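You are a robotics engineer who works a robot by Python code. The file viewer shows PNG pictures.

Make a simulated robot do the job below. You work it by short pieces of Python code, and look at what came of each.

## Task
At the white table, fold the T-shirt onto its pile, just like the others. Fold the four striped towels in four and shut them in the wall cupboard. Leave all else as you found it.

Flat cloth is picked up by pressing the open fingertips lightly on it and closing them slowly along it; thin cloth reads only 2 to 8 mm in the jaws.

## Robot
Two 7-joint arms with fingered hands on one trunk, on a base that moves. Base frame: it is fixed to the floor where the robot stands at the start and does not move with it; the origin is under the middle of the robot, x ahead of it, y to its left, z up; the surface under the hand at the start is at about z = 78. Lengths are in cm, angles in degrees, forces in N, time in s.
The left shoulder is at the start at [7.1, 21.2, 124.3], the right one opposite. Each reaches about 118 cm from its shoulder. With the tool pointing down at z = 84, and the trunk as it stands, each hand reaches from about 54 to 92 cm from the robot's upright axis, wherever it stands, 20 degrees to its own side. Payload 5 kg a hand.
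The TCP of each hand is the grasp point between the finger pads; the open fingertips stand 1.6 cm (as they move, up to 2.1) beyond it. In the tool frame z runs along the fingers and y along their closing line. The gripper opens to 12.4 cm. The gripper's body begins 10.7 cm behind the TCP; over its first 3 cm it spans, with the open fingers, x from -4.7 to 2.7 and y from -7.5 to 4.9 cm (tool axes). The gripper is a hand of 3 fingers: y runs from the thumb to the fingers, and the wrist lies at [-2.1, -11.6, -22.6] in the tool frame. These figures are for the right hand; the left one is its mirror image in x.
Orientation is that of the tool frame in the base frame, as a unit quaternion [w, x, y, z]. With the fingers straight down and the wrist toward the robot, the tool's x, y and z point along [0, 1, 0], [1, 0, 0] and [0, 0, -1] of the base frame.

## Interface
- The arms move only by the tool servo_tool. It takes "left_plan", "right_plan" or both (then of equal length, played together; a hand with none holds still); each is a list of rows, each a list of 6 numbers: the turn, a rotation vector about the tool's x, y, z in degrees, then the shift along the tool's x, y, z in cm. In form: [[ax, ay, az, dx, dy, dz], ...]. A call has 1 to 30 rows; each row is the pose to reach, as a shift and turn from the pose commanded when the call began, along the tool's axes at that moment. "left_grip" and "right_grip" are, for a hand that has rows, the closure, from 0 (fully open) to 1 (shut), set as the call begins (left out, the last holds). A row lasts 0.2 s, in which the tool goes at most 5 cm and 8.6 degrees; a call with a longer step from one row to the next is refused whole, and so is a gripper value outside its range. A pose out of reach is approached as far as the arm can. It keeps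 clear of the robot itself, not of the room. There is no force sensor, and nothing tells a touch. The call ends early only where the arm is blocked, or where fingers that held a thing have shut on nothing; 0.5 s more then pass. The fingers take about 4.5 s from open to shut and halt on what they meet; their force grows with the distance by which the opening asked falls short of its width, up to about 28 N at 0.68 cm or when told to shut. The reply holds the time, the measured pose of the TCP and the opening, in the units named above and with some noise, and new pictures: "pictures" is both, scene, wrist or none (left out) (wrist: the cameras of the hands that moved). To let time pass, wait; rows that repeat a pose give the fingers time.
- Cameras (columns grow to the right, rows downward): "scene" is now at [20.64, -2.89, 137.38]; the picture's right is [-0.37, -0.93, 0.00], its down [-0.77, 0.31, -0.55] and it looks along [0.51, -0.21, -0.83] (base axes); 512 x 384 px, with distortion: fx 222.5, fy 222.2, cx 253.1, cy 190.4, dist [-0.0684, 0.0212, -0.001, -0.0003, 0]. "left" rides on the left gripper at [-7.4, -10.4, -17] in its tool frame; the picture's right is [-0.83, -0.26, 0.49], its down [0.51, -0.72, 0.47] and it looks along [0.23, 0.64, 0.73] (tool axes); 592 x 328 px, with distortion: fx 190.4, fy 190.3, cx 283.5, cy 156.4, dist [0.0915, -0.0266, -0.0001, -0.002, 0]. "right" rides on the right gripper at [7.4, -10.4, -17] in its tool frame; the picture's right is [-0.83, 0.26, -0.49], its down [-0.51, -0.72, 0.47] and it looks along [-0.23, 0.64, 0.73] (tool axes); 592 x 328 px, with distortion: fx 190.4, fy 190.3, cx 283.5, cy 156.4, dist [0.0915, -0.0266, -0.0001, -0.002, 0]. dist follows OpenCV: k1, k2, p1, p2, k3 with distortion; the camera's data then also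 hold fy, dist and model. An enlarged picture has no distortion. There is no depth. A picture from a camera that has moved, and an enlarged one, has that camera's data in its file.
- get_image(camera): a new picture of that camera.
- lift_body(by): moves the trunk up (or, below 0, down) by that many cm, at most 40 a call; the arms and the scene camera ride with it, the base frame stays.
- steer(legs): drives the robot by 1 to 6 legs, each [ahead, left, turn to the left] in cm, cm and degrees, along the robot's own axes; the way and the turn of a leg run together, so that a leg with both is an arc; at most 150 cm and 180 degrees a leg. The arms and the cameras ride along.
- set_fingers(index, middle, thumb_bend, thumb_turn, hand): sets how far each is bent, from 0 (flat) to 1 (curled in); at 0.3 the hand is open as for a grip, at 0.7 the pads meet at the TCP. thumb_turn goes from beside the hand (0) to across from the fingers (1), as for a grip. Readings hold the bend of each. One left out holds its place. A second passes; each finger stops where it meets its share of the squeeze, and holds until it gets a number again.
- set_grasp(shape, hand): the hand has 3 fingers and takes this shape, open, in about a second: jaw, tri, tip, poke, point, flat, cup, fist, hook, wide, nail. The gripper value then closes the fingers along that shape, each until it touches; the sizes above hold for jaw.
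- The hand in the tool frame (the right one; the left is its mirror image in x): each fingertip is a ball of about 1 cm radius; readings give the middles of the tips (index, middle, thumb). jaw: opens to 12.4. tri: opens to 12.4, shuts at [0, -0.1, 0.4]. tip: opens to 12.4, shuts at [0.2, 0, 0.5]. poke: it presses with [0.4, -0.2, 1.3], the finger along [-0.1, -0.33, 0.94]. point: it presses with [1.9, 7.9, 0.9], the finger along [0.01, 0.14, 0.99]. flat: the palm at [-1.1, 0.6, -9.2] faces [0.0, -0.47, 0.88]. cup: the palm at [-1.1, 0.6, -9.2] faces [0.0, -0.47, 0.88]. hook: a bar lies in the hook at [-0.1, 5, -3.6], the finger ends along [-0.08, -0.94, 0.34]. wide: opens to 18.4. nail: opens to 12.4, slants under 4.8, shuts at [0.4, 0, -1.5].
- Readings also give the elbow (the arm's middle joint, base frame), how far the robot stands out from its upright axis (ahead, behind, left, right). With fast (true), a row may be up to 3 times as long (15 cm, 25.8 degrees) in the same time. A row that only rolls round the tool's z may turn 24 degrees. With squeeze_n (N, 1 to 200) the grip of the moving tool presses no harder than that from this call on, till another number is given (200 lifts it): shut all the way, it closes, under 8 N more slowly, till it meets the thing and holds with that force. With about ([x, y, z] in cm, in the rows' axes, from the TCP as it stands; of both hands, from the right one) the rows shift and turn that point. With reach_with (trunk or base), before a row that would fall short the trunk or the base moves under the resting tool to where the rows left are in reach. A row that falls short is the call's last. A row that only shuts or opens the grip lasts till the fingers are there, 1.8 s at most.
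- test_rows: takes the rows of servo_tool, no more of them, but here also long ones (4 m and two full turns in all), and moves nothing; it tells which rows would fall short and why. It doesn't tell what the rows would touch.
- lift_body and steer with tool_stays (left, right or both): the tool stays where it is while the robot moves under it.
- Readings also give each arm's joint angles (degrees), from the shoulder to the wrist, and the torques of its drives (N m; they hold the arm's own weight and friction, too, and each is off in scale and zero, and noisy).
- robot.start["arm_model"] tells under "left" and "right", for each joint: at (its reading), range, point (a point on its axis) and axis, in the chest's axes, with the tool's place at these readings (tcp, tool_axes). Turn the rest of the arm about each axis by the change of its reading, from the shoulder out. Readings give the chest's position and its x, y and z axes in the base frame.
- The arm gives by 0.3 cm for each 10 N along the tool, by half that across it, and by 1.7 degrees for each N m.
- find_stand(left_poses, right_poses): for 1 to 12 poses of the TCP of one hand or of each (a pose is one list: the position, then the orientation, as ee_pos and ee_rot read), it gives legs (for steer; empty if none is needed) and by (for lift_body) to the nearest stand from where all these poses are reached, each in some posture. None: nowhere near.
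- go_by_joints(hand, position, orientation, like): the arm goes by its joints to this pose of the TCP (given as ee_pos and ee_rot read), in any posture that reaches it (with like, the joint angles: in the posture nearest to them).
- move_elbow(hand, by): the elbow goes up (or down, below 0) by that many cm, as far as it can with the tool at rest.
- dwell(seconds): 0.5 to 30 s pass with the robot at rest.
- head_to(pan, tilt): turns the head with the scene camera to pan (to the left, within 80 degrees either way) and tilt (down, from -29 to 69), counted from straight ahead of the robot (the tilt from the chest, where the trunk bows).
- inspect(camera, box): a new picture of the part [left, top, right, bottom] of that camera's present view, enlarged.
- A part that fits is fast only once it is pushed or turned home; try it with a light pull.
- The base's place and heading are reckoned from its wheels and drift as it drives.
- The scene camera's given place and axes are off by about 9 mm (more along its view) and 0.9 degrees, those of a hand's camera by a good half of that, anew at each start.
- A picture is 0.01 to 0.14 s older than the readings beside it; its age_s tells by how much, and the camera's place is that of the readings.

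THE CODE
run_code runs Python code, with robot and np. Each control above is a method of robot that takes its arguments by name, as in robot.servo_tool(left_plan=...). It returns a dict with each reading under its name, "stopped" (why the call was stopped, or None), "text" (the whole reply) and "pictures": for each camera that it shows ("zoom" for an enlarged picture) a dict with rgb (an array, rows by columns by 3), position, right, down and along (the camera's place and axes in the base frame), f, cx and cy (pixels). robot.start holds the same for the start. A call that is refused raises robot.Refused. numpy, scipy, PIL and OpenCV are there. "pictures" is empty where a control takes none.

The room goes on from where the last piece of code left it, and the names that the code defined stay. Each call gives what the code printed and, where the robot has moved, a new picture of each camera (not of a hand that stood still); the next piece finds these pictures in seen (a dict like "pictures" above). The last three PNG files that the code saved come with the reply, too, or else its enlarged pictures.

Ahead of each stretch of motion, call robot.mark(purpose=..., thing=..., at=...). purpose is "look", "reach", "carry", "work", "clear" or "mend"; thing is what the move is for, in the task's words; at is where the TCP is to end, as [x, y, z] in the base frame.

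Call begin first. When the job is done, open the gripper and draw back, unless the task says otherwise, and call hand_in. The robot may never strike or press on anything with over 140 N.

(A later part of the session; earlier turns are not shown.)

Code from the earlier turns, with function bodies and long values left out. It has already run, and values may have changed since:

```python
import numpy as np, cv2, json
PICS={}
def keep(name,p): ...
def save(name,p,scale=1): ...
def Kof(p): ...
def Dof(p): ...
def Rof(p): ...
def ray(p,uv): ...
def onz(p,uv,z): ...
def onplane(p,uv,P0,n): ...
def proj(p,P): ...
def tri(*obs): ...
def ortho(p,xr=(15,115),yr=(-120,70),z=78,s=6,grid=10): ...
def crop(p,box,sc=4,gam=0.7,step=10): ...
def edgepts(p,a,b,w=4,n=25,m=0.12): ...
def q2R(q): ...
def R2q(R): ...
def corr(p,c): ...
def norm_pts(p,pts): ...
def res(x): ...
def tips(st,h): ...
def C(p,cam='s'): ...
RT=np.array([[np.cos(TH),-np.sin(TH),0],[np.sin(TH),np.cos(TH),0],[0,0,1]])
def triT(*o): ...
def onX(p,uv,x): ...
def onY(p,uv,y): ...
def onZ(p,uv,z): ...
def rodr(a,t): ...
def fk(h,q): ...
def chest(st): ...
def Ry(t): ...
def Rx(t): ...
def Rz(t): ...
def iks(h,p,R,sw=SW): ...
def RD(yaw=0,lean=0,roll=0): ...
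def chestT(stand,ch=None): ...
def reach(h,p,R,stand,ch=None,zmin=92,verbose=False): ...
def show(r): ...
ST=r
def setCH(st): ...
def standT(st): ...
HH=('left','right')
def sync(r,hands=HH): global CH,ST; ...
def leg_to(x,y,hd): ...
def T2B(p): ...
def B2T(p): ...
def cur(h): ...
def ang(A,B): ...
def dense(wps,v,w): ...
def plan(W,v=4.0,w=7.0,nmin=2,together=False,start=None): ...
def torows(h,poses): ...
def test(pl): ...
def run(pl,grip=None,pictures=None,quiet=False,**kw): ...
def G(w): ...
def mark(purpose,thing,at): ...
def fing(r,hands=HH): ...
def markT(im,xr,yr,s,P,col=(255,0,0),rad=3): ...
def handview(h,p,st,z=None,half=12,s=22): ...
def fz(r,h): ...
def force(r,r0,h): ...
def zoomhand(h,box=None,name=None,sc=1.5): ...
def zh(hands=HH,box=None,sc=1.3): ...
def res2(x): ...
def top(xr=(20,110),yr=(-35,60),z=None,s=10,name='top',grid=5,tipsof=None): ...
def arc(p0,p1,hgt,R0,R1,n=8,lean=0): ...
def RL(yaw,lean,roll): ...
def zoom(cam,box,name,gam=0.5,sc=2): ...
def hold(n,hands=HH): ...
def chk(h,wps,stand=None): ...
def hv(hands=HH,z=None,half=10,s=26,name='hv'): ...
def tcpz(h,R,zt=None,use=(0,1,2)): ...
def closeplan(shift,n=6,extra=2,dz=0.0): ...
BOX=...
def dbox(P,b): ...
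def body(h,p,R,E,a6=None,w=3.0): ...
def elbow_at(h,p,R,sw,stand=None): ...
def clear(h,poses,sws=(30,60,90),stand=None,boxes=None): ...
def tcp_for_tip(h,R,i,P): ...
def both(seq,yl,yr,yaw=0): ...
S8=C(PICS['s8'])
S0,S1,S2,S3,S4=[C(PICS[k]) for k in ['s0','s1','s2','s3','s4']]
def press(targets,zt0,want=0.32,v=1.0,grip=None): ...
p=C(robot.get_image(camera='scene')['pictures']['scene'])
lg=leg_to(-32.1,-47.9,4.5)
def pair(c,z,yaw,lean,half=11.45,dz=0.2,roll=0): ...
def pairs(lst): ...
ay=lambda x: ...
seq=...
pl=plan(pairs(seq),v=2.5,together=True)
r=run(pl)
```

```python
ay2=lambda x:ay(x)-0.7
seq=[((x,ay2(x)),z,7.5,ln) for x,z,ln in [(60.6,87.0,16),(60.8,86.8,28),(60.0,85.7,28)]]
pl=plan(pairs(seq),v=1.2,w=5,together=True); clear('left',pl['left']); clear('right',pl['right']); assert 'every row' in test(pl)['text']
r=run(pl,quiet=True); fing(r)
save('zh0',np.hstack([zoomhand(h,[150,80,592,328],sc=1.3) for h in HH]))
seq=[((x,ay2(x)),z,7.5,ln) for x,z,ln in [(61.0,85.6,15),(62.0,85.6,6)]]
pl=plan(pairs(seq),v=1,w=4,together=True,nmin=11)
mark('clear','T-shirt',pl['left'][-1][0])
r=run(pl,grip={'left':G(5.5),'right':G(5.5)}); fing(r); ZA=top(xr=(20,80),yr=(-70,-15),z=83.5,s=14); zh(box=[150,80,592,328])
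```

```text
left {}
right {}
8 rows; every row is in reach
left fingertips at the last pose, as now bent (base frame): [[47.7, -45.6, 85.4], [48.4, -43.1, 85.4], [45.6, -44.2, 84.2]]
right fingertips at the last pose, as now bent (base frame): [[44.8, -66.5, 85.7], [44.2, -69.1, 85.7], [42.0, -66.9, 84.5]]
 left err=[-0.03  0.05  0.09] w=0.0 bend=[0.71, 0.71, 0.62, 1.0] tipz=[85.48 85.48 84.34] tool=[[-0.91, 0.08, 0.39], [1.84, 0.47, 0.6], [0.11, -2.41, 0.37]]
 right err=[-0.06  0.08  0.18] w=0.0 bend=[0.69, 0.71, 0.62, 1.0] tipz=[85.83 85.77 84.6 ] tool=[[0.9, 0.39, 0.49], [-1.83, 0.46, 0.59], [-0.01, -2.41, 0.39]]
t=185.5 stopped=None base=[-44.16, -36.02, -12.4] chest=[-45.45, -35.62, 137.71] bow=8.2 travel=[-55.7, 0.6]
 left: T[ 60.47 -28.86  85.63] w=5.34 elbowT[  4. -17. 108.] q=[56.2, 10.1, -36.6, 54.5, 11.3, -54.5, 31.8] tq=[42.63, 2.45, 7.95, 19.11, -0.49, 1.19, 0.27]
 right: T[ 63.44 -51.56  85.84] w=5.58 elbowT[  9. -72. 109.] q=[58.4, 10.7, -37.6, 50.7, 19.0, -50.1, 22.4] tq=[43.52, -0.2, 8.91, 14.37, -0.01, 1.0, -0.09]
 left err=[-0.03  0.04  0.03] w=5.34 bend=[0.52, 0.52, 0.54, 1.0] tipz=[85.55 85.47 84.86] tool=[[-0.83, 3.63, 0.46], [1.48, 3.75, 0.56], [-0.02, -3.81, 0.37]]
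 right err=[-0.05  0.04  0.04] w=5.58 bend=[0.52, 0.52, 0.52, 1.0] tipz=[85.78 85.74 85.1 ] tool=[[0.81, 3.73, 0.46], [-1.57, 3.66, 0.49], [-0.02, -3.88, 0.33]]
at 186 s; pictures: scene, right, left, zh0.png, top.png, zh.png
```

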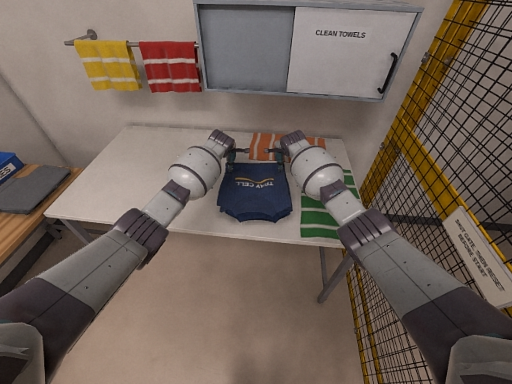

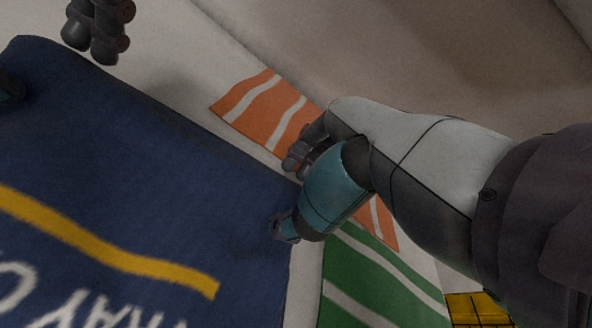

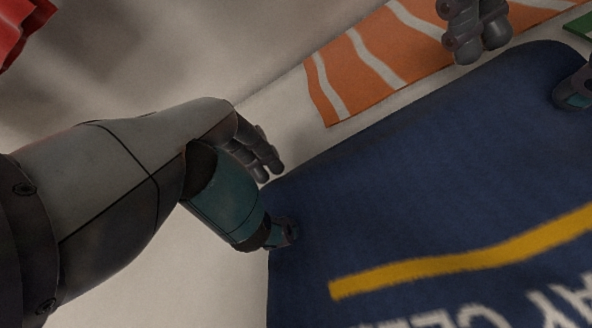

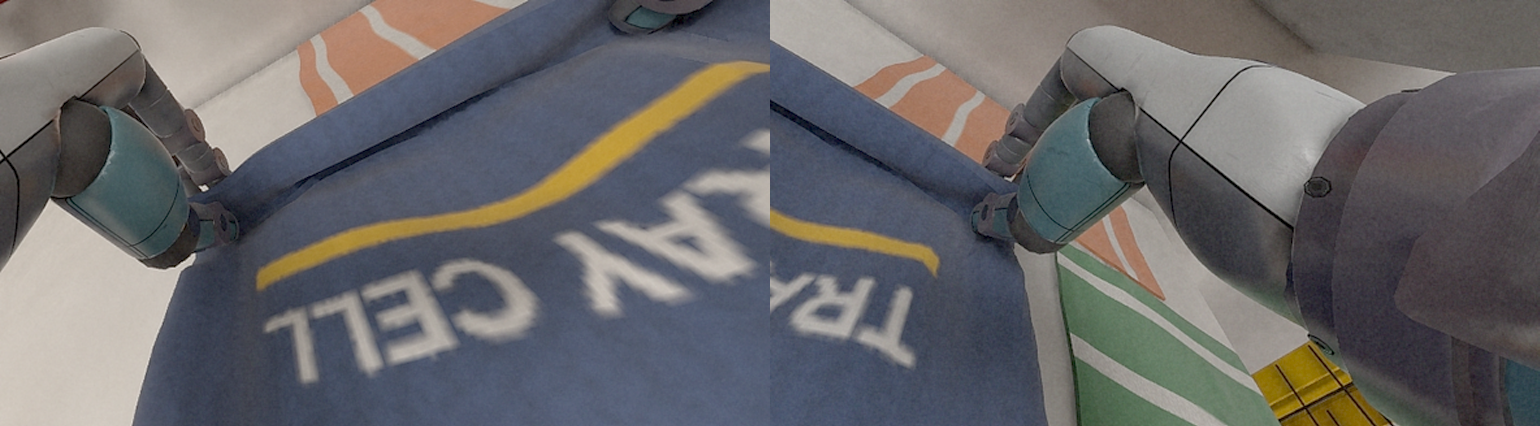

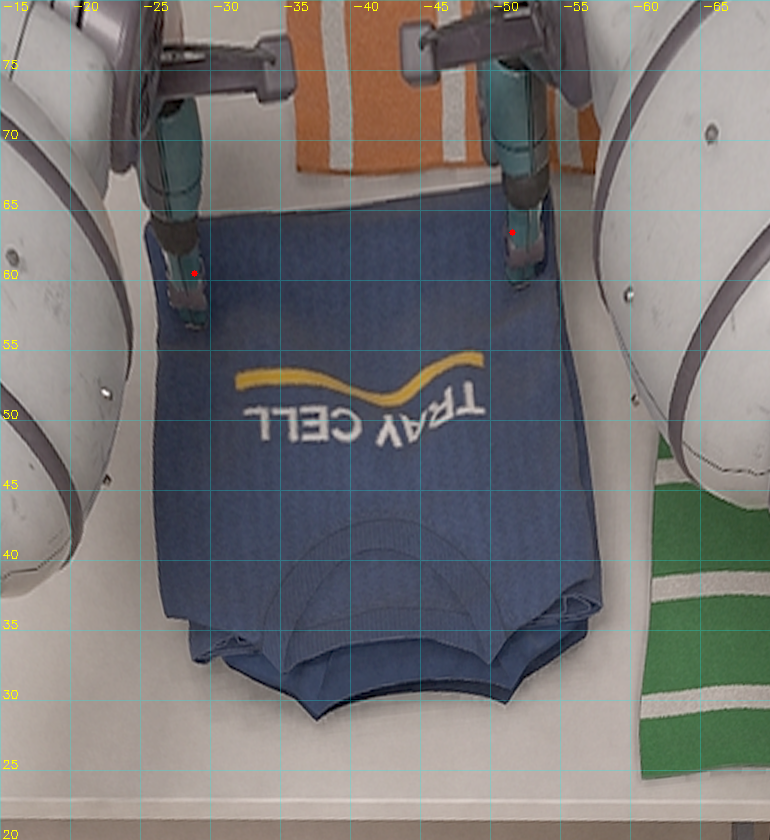

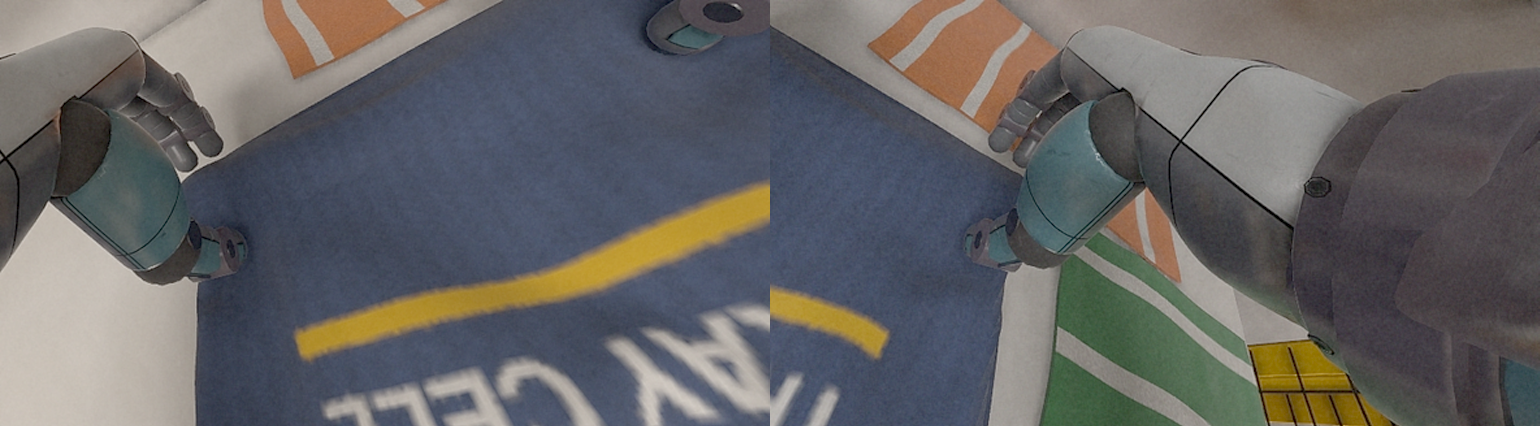

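```python
pL,RL_=cur('left'); pR,RR_=cur('right')
pl=plan({'left':[(pL+[-0.5,0.3,4],RD(5,8)),((50,-12,95),RD(-10,25))],'right':[(pR+[-0.5,-0.3,4],RD(10,8)),((50,-70,98),RD(10,35))]},v=4,together=True); clear('right',pl['right']); assert 'every row' in test(pl)['text']
mark('clear','T-shirt',(50,-12,95))
r=run(pl); ZA=top(xr=(20,80),yr=(-70,-15),z=84,s=14); zh(box=[0,0,592,328],sc=1.3); keep('zpile2',ZA)
z=zoom('scene',[205,150,305,230],'z1')
```

```text
right {}
10 rows; every row is in reach
left fingertips at the last pose, as now bent (base frame): [[47.3, -28.1, 96.1], [48.3, -26.1, 96.1], [41.5, -24.3, 93.1]]
right fingertips at the last pose, as now bent (base frame): [[31.2, -80.9, 99.8], [30.9, -83.3, 99.8], [24.9, -81.0, 95.5]]
!! PROBLEM: t: 188.1
left_ee_pos: [44.74, -27.2, 95.05]
left_ee_rot: [0.18, 0.829, 0.518, 0.112]
left_width: 5.37
left_shape: jaw
left_bend: [0.52, 0.52, 0.54, 1.0]
left_fingertips: [[-0.83, 3.63, 0.46], [1.48, 3.75, 0.56], [-0.02, -3.81, 0.37]]
left_joint angles: [41.6, 38.0, -32.4, 86.9, 33.7, -38.3, 15.3]
left_joint torques: [33.9, 16.61, 15.05, 15.53, -0.35, 1.44, 0.32]
left_elbow: [-9.6, 6.78, 106.5]
right_ee_pos: [29.36, -79.72, 98.1]
right_ee_rot: [0.216, 0.715, 0.637, 0.193]
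right_width: 5.58
right_shape: jaw
right_bend: [0.52, 0.52, 0.52, 1.0]
right_fingertips: [[0.81, 3.73, 0.46], [-1.57, 3.66, 0.49], [-0.02, -3.88, 0.33]]
right_joint angles: [31.7, 36.7, -25.4, 98.8, 11.1, -38.5, 33.3]
right_joint torques: [29.11, 20.82, 13.39, 13.78, -0.14, 1.1, -0.12]
right_elbow: [-35.81, -87.39, 102.6]
left joints allow a turn about the tool's z of: [180.0, -210.0]
right joints allow a turn about the tool's z of: [240.0, -40.0]
trunk travel left (down, up): [-55.7, 0.6]
robot x, y, heading: [-44.16, -36.0, -12.4]
stands out: [92.0, 26.0, 59.0, 58.0]
chest position: [-45.36, -35.45, 137.66]
chest axes: [[0.9663, -0.213, -0.1449], [0.215, 0.9766, -0.0013], [0.1418, -0.03, 0.9894]]
head pan, tilt: [-0.1, 46.1]
stopped in row 10 (right hand): the arm was blocked; the commanded pose is now the measured one
Traceback (most recent call last):
  File "code61", line 5, in <module>
    r=run(pl); ZA=top(xr=(20,80),yr=(-70,-15),z=84,s=14); zh(box=[0,0,592,328],sc=1.3); keep('zpile2',ZA)
  File "code16", line 49, in run
    if bad: print('!! PROBLEM:',r['text']); raise RuntimeError('move fell short')
                                            ^^^^^^^^^^^^^^^^^^^^^^^^^^^^^^^^^^^^^
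RuntimeError: move fell short
at 188 s; pictures: scene, right, left
```

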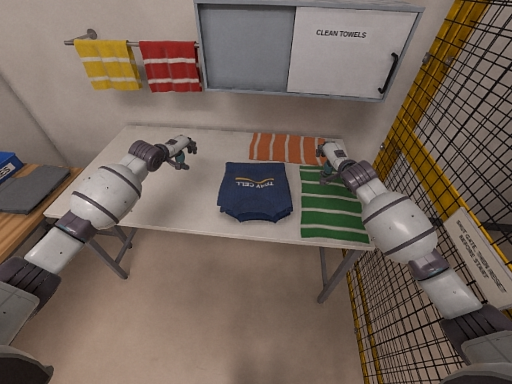

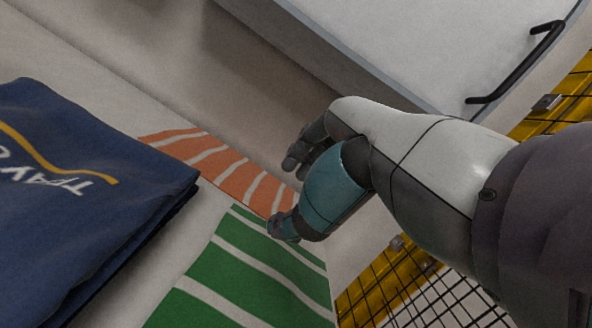

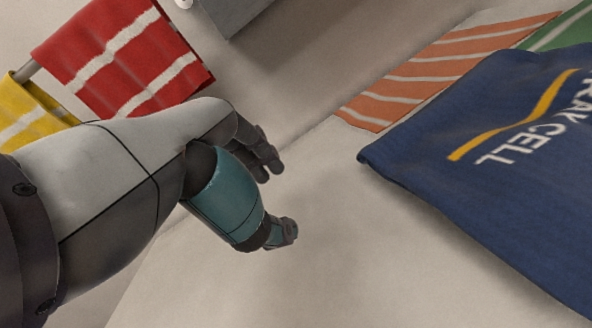

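```python
sync(ST); show(ST)
SA=C(keep('s10',robot.get_image(camera='scene')['pictures']['scene']))
save('c1',crop(PICS['s10'],(330,0,512,384),3)); save('c2',crop(PICS['s2'],(290,0,512,300),3))
save('c3',crop(PICS['s8'],(380,0,512,384),3))
```

```text
t=188.1 stopped=stopped in row 10 (right hand): the arm was blocked; the commanded pose is now the measured one base=[-44.16, -36.0, -12.4] chest=[-45.36, -35.45, 137.66] bow=8.3 travel=[-55.7, 0.6]
 left: T[ 50.67 -13.2   95.05] w=5.37 elbowT[-11.   4. 106.] q=[41.6, 38.0, -32.4, 86.9, 33.7, -38.3, 15.3] tq=[33.9, 16.61, 15.05, 15.53, -0.35, 1.44, 0.32]
 right: T[ 51.03 -67.92  98.1 ] w=5.58 elbowT[ -9. -94. 103.] q=[31.7, 36.7, -25.4, 98.8, 11.1, -38.5, 33.3] tq=[29.11, 20.82, 13.39, 13.78, -0.14, 1.1, -0.12]
at 188 s; pictures: c1.png, c2.png, c3.png
```

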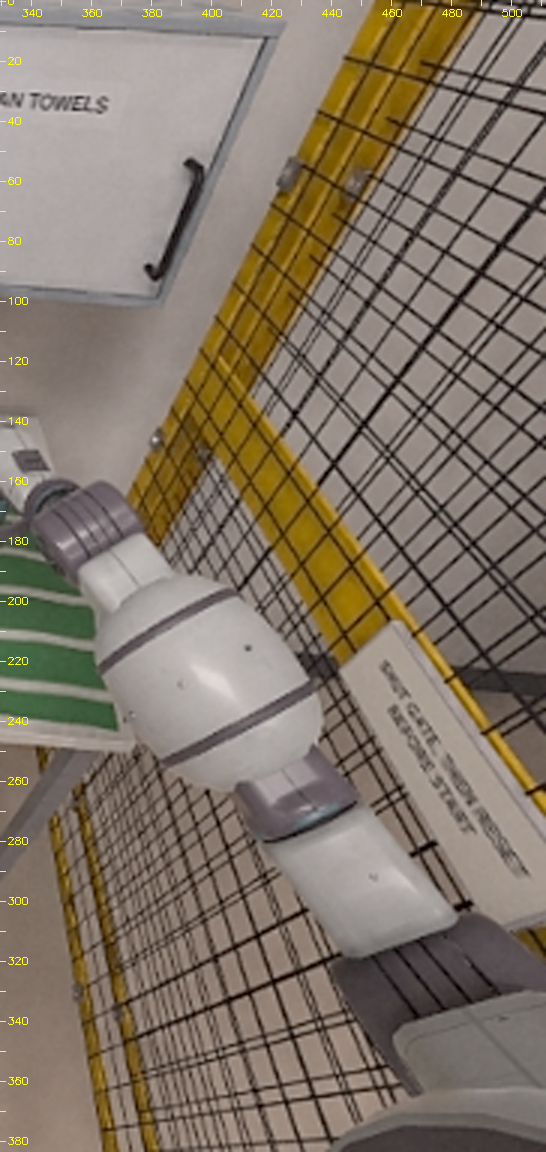

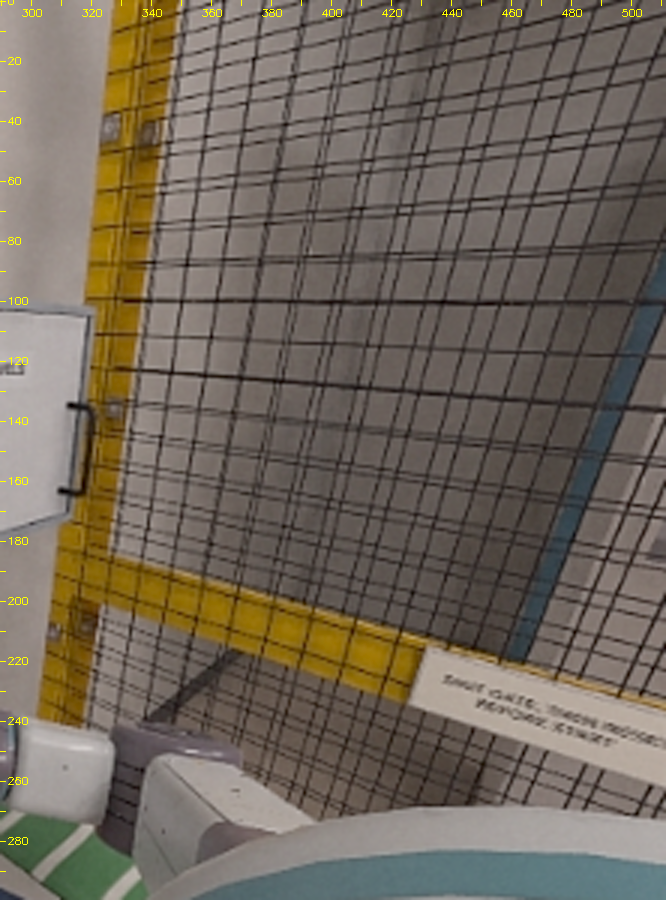

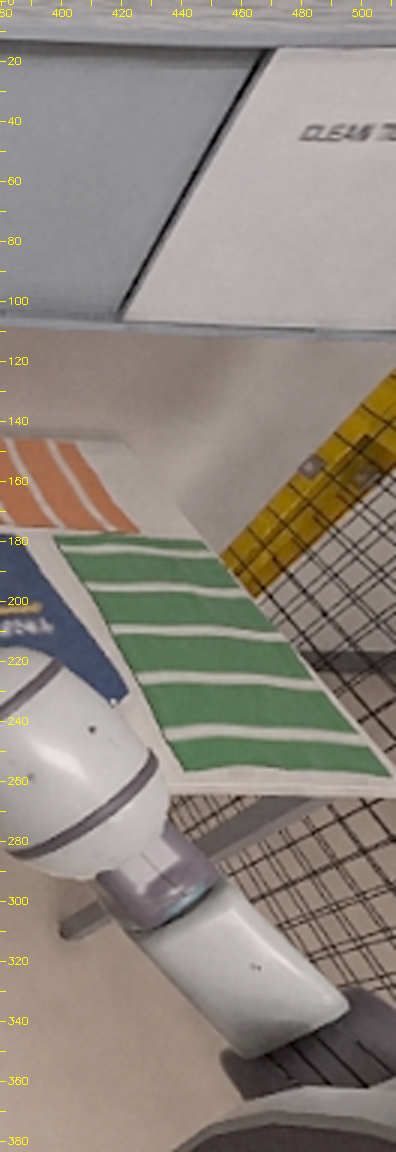

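```python
print('sign TL',triT((SA,(461,206.5)),(S2,(432,215))))
print('sign BL',triT((SA,(443.5,223)),(S2,(426,234))))
print('clip',triT((SA,(381,146)),(S2,(307.5,211)),(S8,(483.5,155))))
print('handle top foot',triT((SA,(393,54)),(S2,(313,135))))
print('handle bot foot',triT((SA,(379,90)),(S2,(309.5,163))))
print('cup br',triT((SA,(383,101)),(S2,(313,172.5))))
ZA=top(xr=(20,80),yr=(-70,-15),z=84,s=14); keep('zpile2',ZA)
zoom('left',[340,20,592,328],'z1'); zoom('right',[0,60,260,328],'z2');
```

```text
sign TL (array([  23.2, -102.2,  108.3]), [0.18, 0.18])
sign BL (array([  23.2, -102.2,  100.3]), [0.06, 0.06])
clip (array([  76.1, -101.8,   91.9]), [0.05, 0.27, 0.28])
handle top foot (array([ 69. , -86.6, 133.9]), [0.03, 0.03])
handle bot foot (array([ 69.3, -86.8, 121.6]), [0.26, 0.26])
cup br (array([ 68.9, -89.9, 117.2]), [0.1, 0.1])
at 188 s; pictures: top.png, z1.png, z2.png
```

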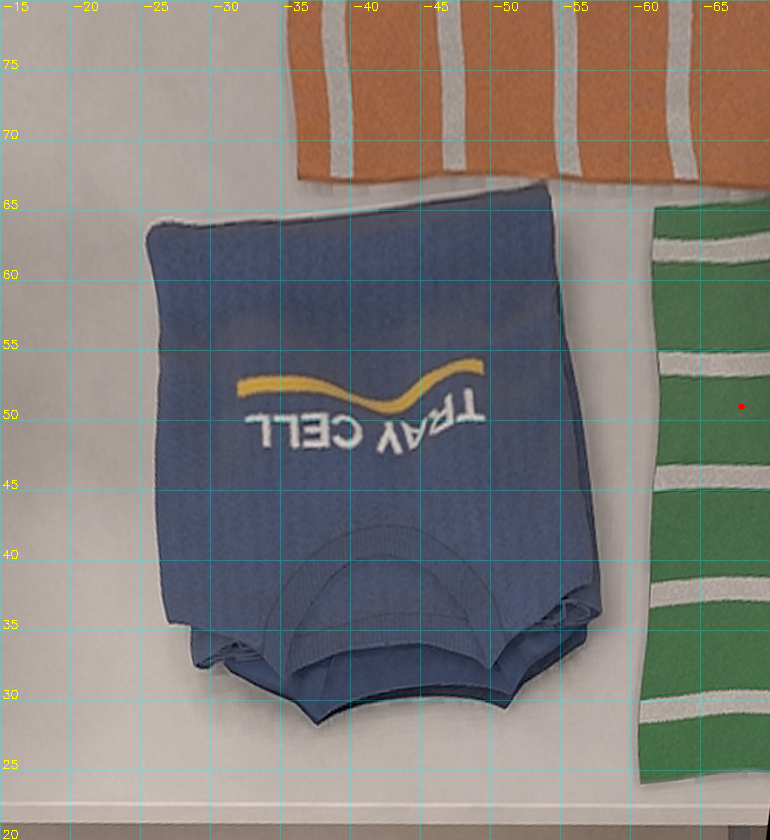

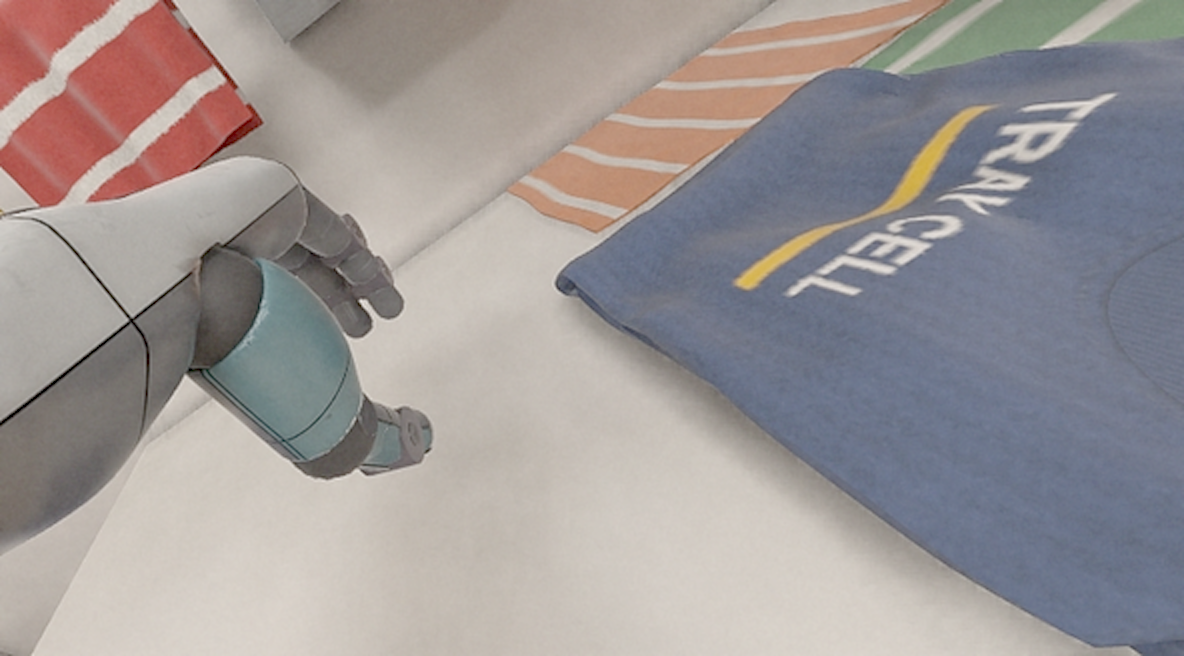

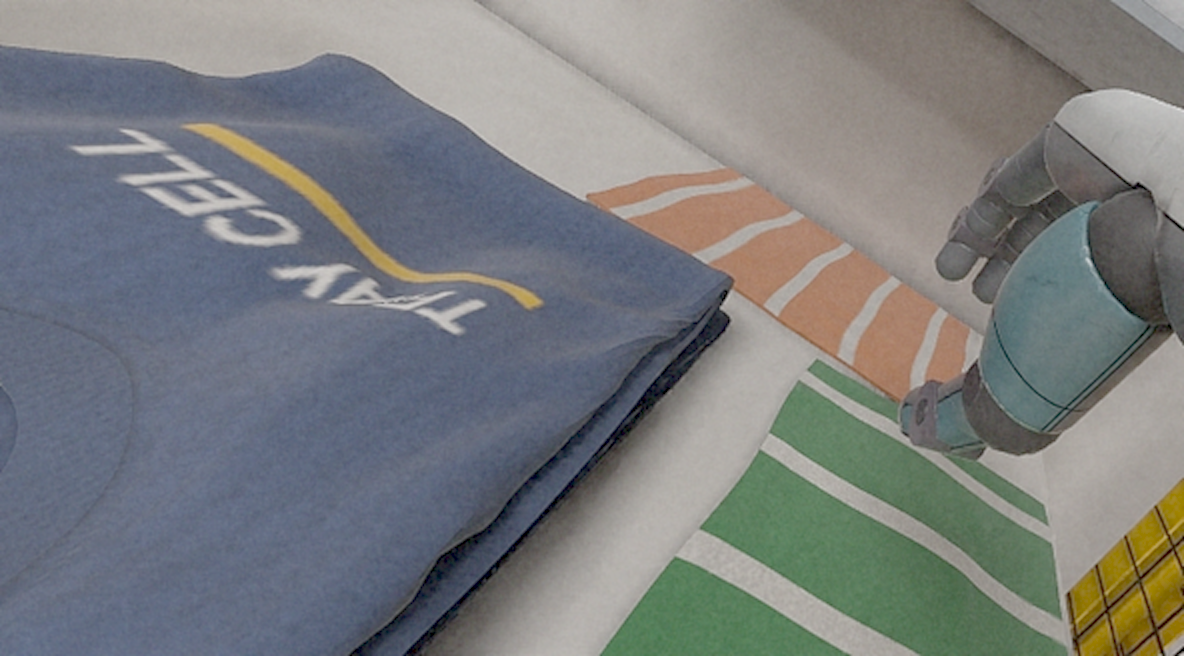

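```python
BOX['fence']=((-200,-200,0),(105,-101.5,250)); BOX['cupboard']=((68.3,-90.3,116.5),(105,-17.5,148))
ZL=zoom('left',[340,20,592,328],'z1'); ZR=zoom('right',[0,60,260,328],'z2'); ZS=zoom('scene',[205,150,305,230],'z3')
print('bar L',triT((ZL,(744/2,285/2)),(ZR,(198/2,126/2))))
print('bar R',triT((ZL,(983/2,107/2)),(ZR,(535/2,304/2))))
for nm,z_ in (('l',ZL),('r',ZR)):
    pass
# plane-sweep height map from the two hand cameras and the head camera
def yellow(p):
    a=p['rgb'].astype(float); return cv2.GaussianBlur(((a[...,0]-a[...,2])>35).astype(np.float32)*((a[...,1]-a[...,2])>20),(0,0),1)
YM=[(p,yellow(p)) for p in (ZL,ZR,ZS)]
for y in np.arange(-33,-50,-2.0):
    xs,zs=np.meshgrid(np.arange(42,60,0.2),np.arange(82,92,0.2)); P=T2B(np.stack([xs.ravel(),np.full(xs.size,y),zs.ravel()],1)); sc=np.ones(xs.shape)
    for p,m in YM:
        uv=proj(p,P).astype(np.float32).reshape(xs.shape+(2,)); sc*=cv2.remap(m.astype(np.float32),uv[...,0],uv[...,1],cv2.INTER_LINEAR)
    if sc.max()>0.05: w=sc**2; print(y,round((xs*w).sum()/w.sum(),1),round((zs*w).sum()/w.sum(),1))
```

```text
bar L (array([ 51.9, -32.4,  84.8]), [0.27, 0.27])
bar R (array([ 53.1, -49.5,  85.1]), [0.23, 0.23])
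-33.0 52.1 84.8
-35.0 52.8 84.1
-37.0 53.8 82.9
-39.0 53.6 82.6
-41.0 53.0 82.6
-43.0 52.3 83.1
-45.0 52.2 84.3
-47.0 52.0 85.8
-49.0 58.7 91.1
at 188 s; pictures: z1.png, z2.png, z3.png
```

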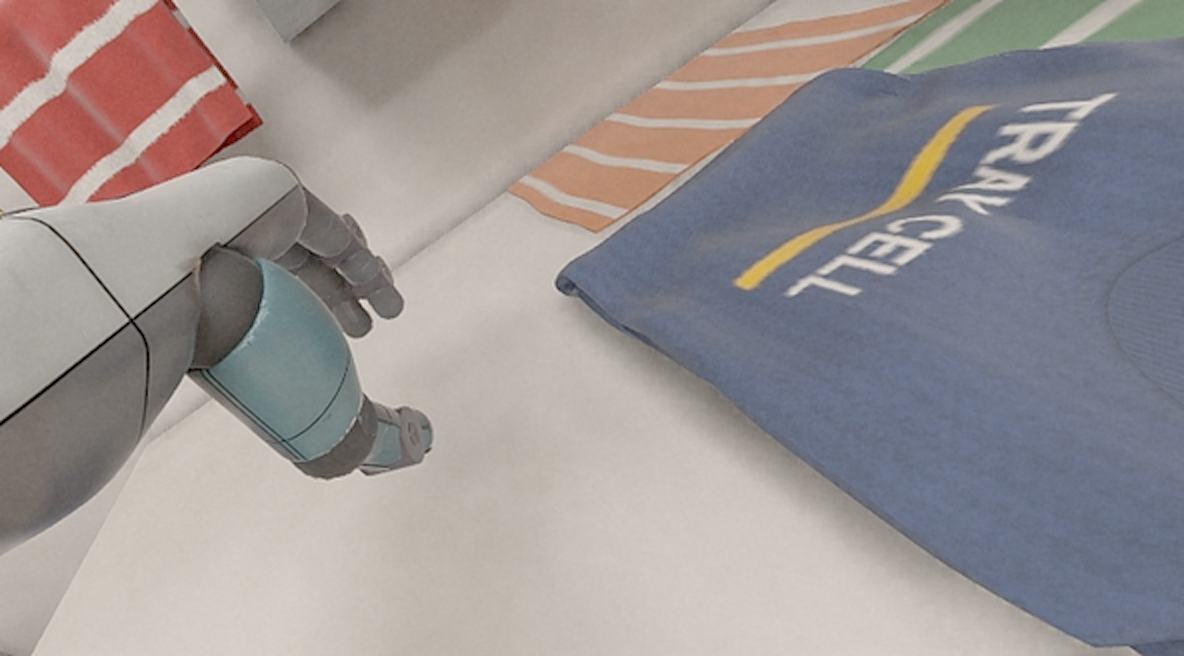

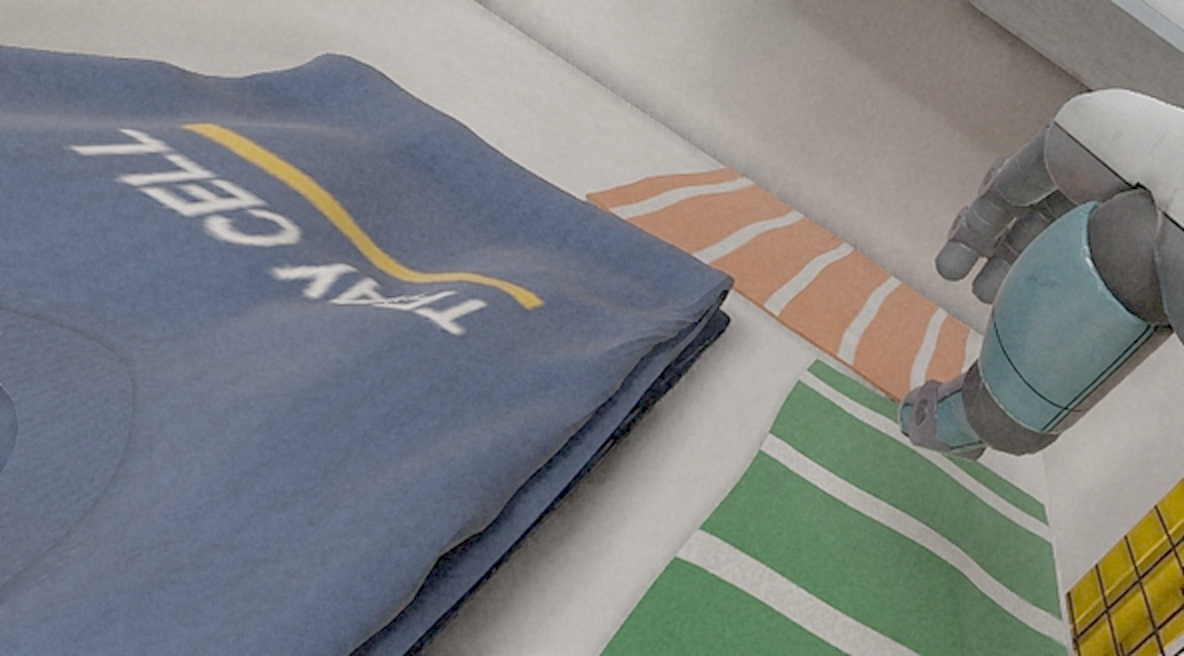

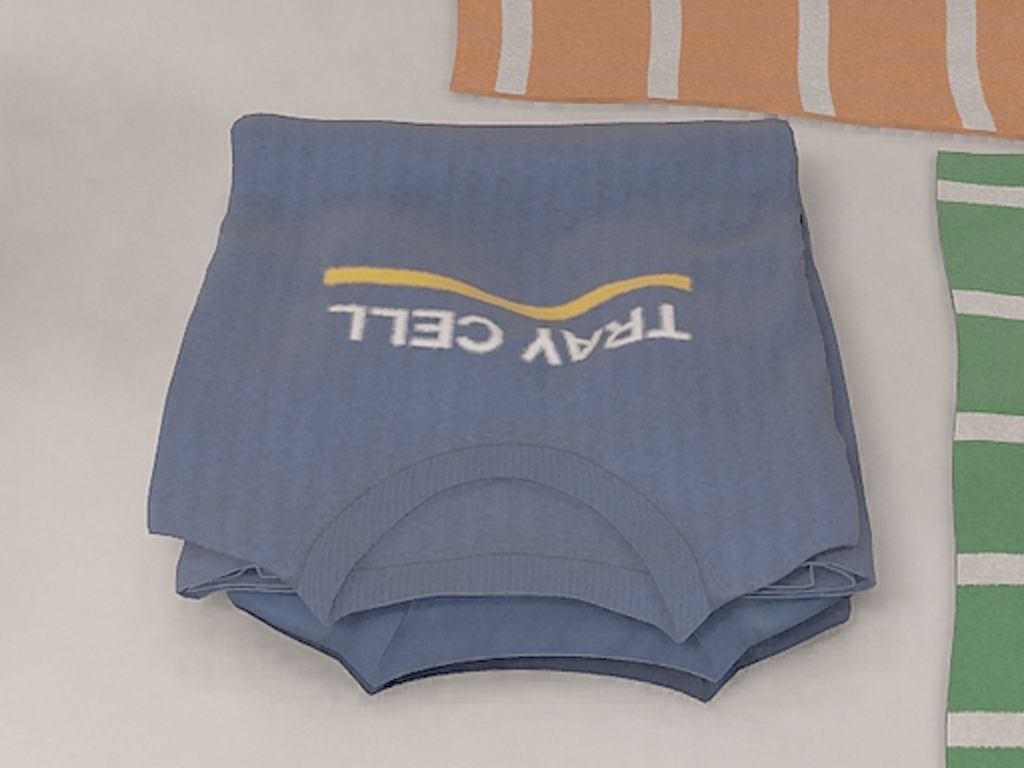

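```python
def swivel(h,st=None):
    st=st or ST; p=B2T(st[h+'_ee_pos']); R=RT.T@q2R(st[h+'_ee_rot']); sw=np.arange(-60,171,1.0); e=elbow_at(h,p,R,sw)
    return sw[np.linalg.norm(e[0]-B2T(st[h+'_elbow']),axis=1).argmin()]
print(swivel('left'),swivel('right'))
def frame(z,y): z=np.array(z,float);z/=np.linalg.norm(z); y=np.array(y,float); y-=z*(y@z); y/=np.linalg.norm(y); return np.stack([np.cross(y,z),y,z],1)
def survey(h,wps,stand,sws=(15,35,55,75)):
    for p,R in wps:
        e=elbow_at(h,p,R,sws,stand)
        if e is None: print('  ',h,p,'OUT'); continue
        s=''
        for sw,E,m in zip(sws,e[0],e[1]):
            P,rad=body(h,p,R,E); d={n_:(dbox(P,b)-rad).min() for n_,b in BOX.items() if n_!='table'}; k=min(d,key=d.get)
            s+=f' | {sw}: m{m:.0f} E{E.round(0)} {k[:3]}{d[k]:.0f}'
        print('  ',h[0],np.round(p,0),s)
RH=frame([1,0,0],[0,-1,0])
for stand in [(-20,-35,-15),(-12,-30,-40)]:
    print(stand); survey('right',[((58,-86.7,128),RH),((65.5,-86.7,128),RH),((65.5,-52,128),RH)],stand)
for stand in [(-12,-30,-40),(-5,-25,-50),(-5,-35,-35),(0,-25,-60)]:
    print(stand); survey('right',[((30.5,-76,80),RD(-90)),((30.5,-78,95),RD(-90,30)),((30.5,-68,81),RD(-90,30))],stand); survey('left',[((70,-76,80),RD(-90)),((70,-78,95),RD(-90,45)),((70,-68,81),RD(-90,30)),((50,-75,80),RD(0))],stand)
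```

```text
56.0 51.0
(-20, -35, -15)
   r [ 58. -87. 128.]  | 15: m35 E[ -0. -72. 100.] fen8 | 35: m32 E[ -3. -82. 104.] fen8 | 55: m15 E[ -4. -90. 112.] fen3 | 75: m-1 E[ -4. -96. 122.] fen-2
   r [ 66. -87. 128.]  | 15: m33 E[  5. -72. 103.] cup6 | 35: m28 E[  3. -81. 108.] cup6 | 55: m12 E[  2. -88. 115.] fen6 | 75: m-3 E[  2. -93. 124.] fen1
   r [ 66. -52. 128.]  | 15: m21 E[ 10. -60. 104.] cup6 | 35: m16 E[ 13. -69. 110.] cup6 | 55: m4 E[ 15. -74. 119.] cup6 | 75: m-6 E[ 17. -76. 128.] cup6
(-12, -30, -40)
   r [ 58. -87. 128.]  | 15: m28 E[ -2. -69. 102.] fen8 | 35: m28 E[ -5. -78. 108.] fen8 | 55: m10 E[ -7. -85. 116.] fen8 | 75: m-7 E[ -7. -89. 126.] fen4
   r [ 66. -87. 128.]  | 15: m24 E[  4. -69. 106.] cup6 | 35: m24 E[  1. -77. 111.] cup6 | 55: m7 E[ -0. -83. 118.] cup6 | 75: m-7 E[  0. -86. 127.] cup6
   r [ 66. -52. 128.]  | 15: m12 E[  8. -58. 105.] cup6 | 35: m14 E[ 10. -67. 112.] cup6 | 55: m1 E[ 12. -72. 120.] cup6 | 75: m-2 E[ 14. -74. 131.] cup6
(-12, -30, -40)
   r [ 30. -76.  80.]  | 15: m12 E[-15. -64.  94.] fen18 | 35: m10 E[-15. -74.  99.] fen18 | 55: m12 E[-12. -81. 107.] fen12 | 75: m18 E[ -8. -86. 116.] fen8
   r [ 30. -78.  95.]  | 15: m5 E[-13. -65.  95.] fen20 | 35: m-5 E[-11. -75. 101.] fen19 | 55: m-11 E[ -8. -82. 110.] fen12 | 75: m-9 E[ -3. -86. 120.] fen8
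   r [ 30. -68.  81.]  | 15: m0 E[-12. -64.  94.] fen30 | 35: m-7 E[ -8. -72. 100.] fen22 | 55: m-10 E[ -2. -76. 108.] fen17 | 75: m-6 E[  5. -78. 116.] fen16
   left (70, -76, 80) OUT
   l [ 70 -78  95]  | 15: m34 E[ 35. -30. 106.] cup6 | 35: m42 E[ 38. -26. 108.] cup6 | 55: m32 E[ 41. -23. 111.] cup5 | 75: m6 E[ 44. -22. 115.] cup3
   l [ 70 -68  81]  | 15: m35 E[ 34. -27. 103.] cup13 | 35: m42 E[ 36. -23. 105.] cup12 | 55: m42 E[ 39. -20. 107.] cup11 | 75: m29 E[ 42. -18. 111.] cup9
   l [ 50 -75  80]  | 15: m27 E[ 24. -31.  98.] fen17 | 35: m26 E[ 32. -29. 103.] fen17 | 55: m27 E[ 38. -29. 109.] fen17 | 75: m32 E[ 42. -31. 116.] fen17
(-5, -25, -50)
   r [ 30. -76.  80.]  | 15: m16 E[-15. -58.  94.] fen18 | 35: m14 E[-16. -68.  99.] fen18 | 55: m17 E[-14. -76. 107.] fen18 | 75: m23 E[-10. -81. 117.] fen13
   r [ 30. -78.  95.]  | 15: m12 E[-13. -59.  94.] fen20 | 35: m2 E[-13. -69. 101.] fen20 | 55: m-4 E[-11. -77. 110.] fen16 | 75: m-4 E[ -6. -82. 121.] fen12
   r [ 30. -68.  81.]  | 15: m6 E[-14. -59.  94.] fen30 | 35: m-2 E[-10. -68. 100.] fen26 | 55: m-5 E[ -4. -73. 108.] fen20 | 75: m-3 E[  3. -75. 117.] fen18
   l [ 70 -76  80]  | 15: m33 E[ 41. -33. 106.] cup7 | 35: m41 E[ 45. -30. 107.] cup6 | 55: m45 E[ 48. -28. 111.] cup4 | 75: m45 E[ 51. -27. 115.] cup2
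   l [ 70 -78  95]  | 15: m36 E[ 38. -26. 100.] cup6 | 35: m46 E[ 43. -21. 102.] cup6 | 55: m46 E[ 48. -17. 106.] cup5 | 75: m13 E[ 52. -15. 112.] cup3
   l [ 70 -68  81]  | 15: m35 E[ 35. -23.  97.] cup14 | 35: m45 E[ 39. -17.  98.] cup14 | 55: m55 E[ 44. -13. 102.] cup12 | 75: m44 E[ 49. -11. 107.] cup9
   l [ 50 -75  80]  | 15: m21 E[ 31. -30.  97.] fen17 | 35: m19 E[ 39. -29. 101.] fen17 | 55: m21 E[ 45. -29. 108.] cup17 | 75: m26 E[ 50. -32. 116.] cup11
(-5, -35, -35)
   r [ 30. -76.  80.]  | 15: m6 E[-15. -69.  92.] fen18 | 35: m4 E[-13. -80.  98.] fen14 | 55: m6 E[ -9. -88. 106.] fen5 | 75: m13 E[ -2. -93. 116.] fen1
   r [ 30. -78.  95.]  | 15: m-4 E[-11. -71.  94.] fen20 | 35: m-15 E[ -7. -82. 100.] fen12 | 55: m-21 E[ -2. -89. 110.] fen5 | 75: m-19 E[  5. -92. 121.] fen2
   r [ 30. -68.  81.]  | 15: m-11 E[ -8. -72.  94.] fen22 | 35: m-18 E[ -1. -79. 101.] fen14 | 55: m-19 E[  7. -83. 109.] fen11 | 75: m-12 E[ 15. -82. 117.] fen11
   l [ 70 -76  80]  | 15: m28 E[ 39. -35. 105.] cup7 | 35: m36 E[ 43. -32. 107.] cup6 | 55: m41 E[ 46. -30. 111.] cup4 | 75: m45 E[ 49. -29. 115.] cup2
   l [ 70 -78  95]  | 15: m33 E[ 36. -28. 100.] cup6 | 35: m43 E[ 41. -23. 103.] cup6 | 55: m39 E[ 45. -19. 107.] cup6 | 75: m8 E[ 49. -17. 113.] cup3
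   l [ 70 -68  81]  | 15: m33 E[ 33. -25.  97.] cup14 | 35: m43 E[ 37. -20. 100.] cup14 | 55: m52 E[ 42. -16. 103.] cup12 | 75: m35 E[ 46. -14. 109.] cup9
   l [ 50 -75  80]  | 15: m21 E[ 29. -30.  96.] fen17 | 35: m20 E[ 38. -29. 101.] fen17 | 55: m22 E[ 45. -29. 109.] fen17 | 75: m28 E[ 49. -32. 117.] cup11
(0, -25, -60)
   r [ 30. -76.  80.]  | 15: m18 E[-14. -56.  94.] fen18 | 35: m16 E[-16. -66. 100.] fen18 | 55: m19 E[-15. -74. 108.] fen18 | 75: m25 E[-11. -79. 118.] fen14
   r [ 30. -78.  95.]  | 15: m13 E[-14. -57.  95.] fen20 | 35: m4 E[-14. -68. 102.] fen20 | 55: m-2 E[-12. -76. 111.] fen18 | 75: m-1 E[ -7. -80. 122.] fen14
   r [ 30. -68.  81.]  | 15: m8 E[-15. -58.  95.] fen30 | 35: m-0 E[-11. -67. 101.] fen27 | 55: m-4 E[ -5. -72. 109.] fen21 | 75: m-2 E[  3. -75. 118.] fen19
   l [ 70 -76  80]  | 15: m36 E[ 42. -32.  99.] cup8 | 35: m47 E[ 48. -27. 101.] cup7 | 55: m57 E[ 53. -24. 105.] cup5 | 75: m65 E[ 58. -23. 111.] cup2
   l [ 70 -78  95]  | 15: m35 E[ 38. -26.  95.] cup6 | 35: m47 E[ 45. -20.  97.] cup6 | 55: m60 E[ 51. -15. 102.] cup6 | 75: m32 E[ 57. -13. 109.] cup3
   l [ 70 -68  81]  | 15: m32 E[ 34. -24.  93.] cup14 | 35: m44 E[ 40. -16.  94.] cup14 | 55: m56 E[ 46. -11.  98.] cup13 | 75: m62 E[ 53.  -8. 104.] cup10
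   l [ 50 -75  80]  | 15: m15 E[ 35. -29.  94.] fen17 | 35: m12 E[ 44. -29.  99.] fen17 | 55: m14 E[ 52. -31. 106.] cup12 | 75: m19 E[ 56. -34. 114.] cup4
at 188 s; pictures: none, as the robot has not moved
```

```python
def ride(x,y,hd,n=8):
    """clearance of both arms while they ride along to a new stand"""
    s=standT(ST); lg=leg_to(x,y,hd); out={}
    for h in HH:
        p=B2T(ST[h+'_ee_pos']); R=RT.T@q2R(ST[h+'_ee_rot']); P,rad=body(h,p,R,B2T(ST[h+'_elbow'])); P=np.vstack([P,p]); rad=np.r_[rad,2]
        L=(P-[s[0],s[1],0])@Rz(np.radians(s[2]))
        for f in np.linspace(0,1,n+1)[1:]:
            th=np.radians(lg[2])*f; k=1 if abs(th)<1e-5 else np.sin(th/2)/(th/2)
            d=Rz(np.radians(s[2])+th/2)@np.array([lg[0],lg[1],0])*f*k
            Q=L@Rz(np.radians(s[2])+th).T+[s[0]+d[0],s[1]+d[1],0]
            for n_,b in BOX.items():
                v=(dbox(Q,b)-rad).min()
                if v<out.get((h,n_),(99,))[0]: out[h,n_]=(round(float(v),1),round(f,2))
        print(h,'ends at',Q[-1].round(0))
    print({k:v for k,v in out.items() if v[0]<8}); return lg
BOX['pile']=((29,-59,78),(68,-25,86))
lg=ride(-18,-30,-15)
mark('reach','wall cupboard door',(65.5,-86.7,128))
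r=robot.steer(legs=[lg]); sync(r); show(r); print(standT(r))
SB=C(keep('s11',r['pictures']['scene'])); print(proj(SB,T2B([[69,-86.7,134],[69,-86.7,121.6]])))
```

```text
left ends at [ 71. -25.  95.]
right ends at [ 53. -77.  98.]
{('left', 'cupboard'): (6.5, np.float64(1.0)), ('left', 'pile'): (7.2, np.float64(0.88)), ('right', 'fence'): (1.1, np.float64(0.12))}
t=190.8 stopped=None base=[-26.04, -22.97, -31.6] chest=[-26.74, -22.48, 137.66] bow=8.3 travel=[-55.7, 0.6]
 left: T[ 71.2  -24.61  95.03] w=5.37 elbowT[ 18.  12. 106.] q=[41.6, 37.9, -32.4, 86.9, 33.6, -38.4, 15.4] tq=[32.77, 17.58, 14.17, 16.47, -0.08, 1.68, 0.29]
 right: T[ 53.78 -76.52  98.09] w=5.58 elbowT[-12. -81. 103.] q=[31.8, 36.8, -25.4, 98.7, 11.2, -38.5, 33.2] tq=[27.69, 14.12, 13.75, 13.24, -0.27, 1.1, -0.06]
(np.float64(-18.341026624824114), np.float64(-29.484050643483382), np.float64(-14.900000000000002))
[[352.7   51.05]
 [342.65  86.82]]
at 191 s; pictures: scene, right, left
```

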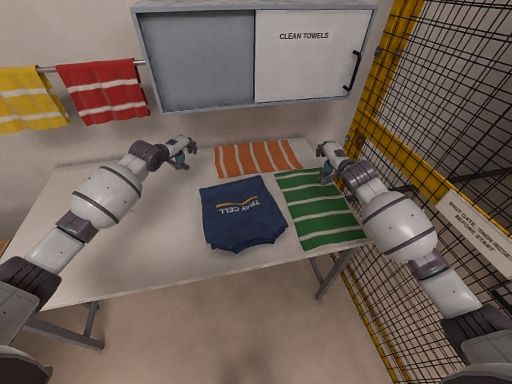

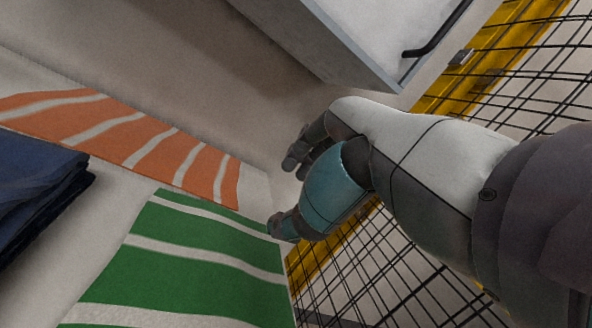

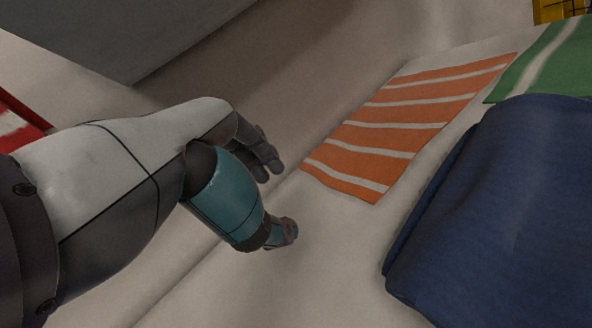

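```python
def zoomg(cam,box,name,gam=0.7,sc=2):
    z=robot.inspect(camera=cam,box=box)['pictures']['zoom']; H,W=z['rgb'].shape[:2]
    save(name,crop(z,(0,0,W,H),sc,gam=gam,step=20)); return C(z,cam)
H1=zoomg('scene',[315,35,395,105],'z1'); H2=zoomg('right',[370,0,480,100],'z2')
ZG=top(xr=(20,108),yr=(-100,-25),z=78.3,s=11)
```

```text
at 191 s; pictures: z1.png, z2.png, top.png
```

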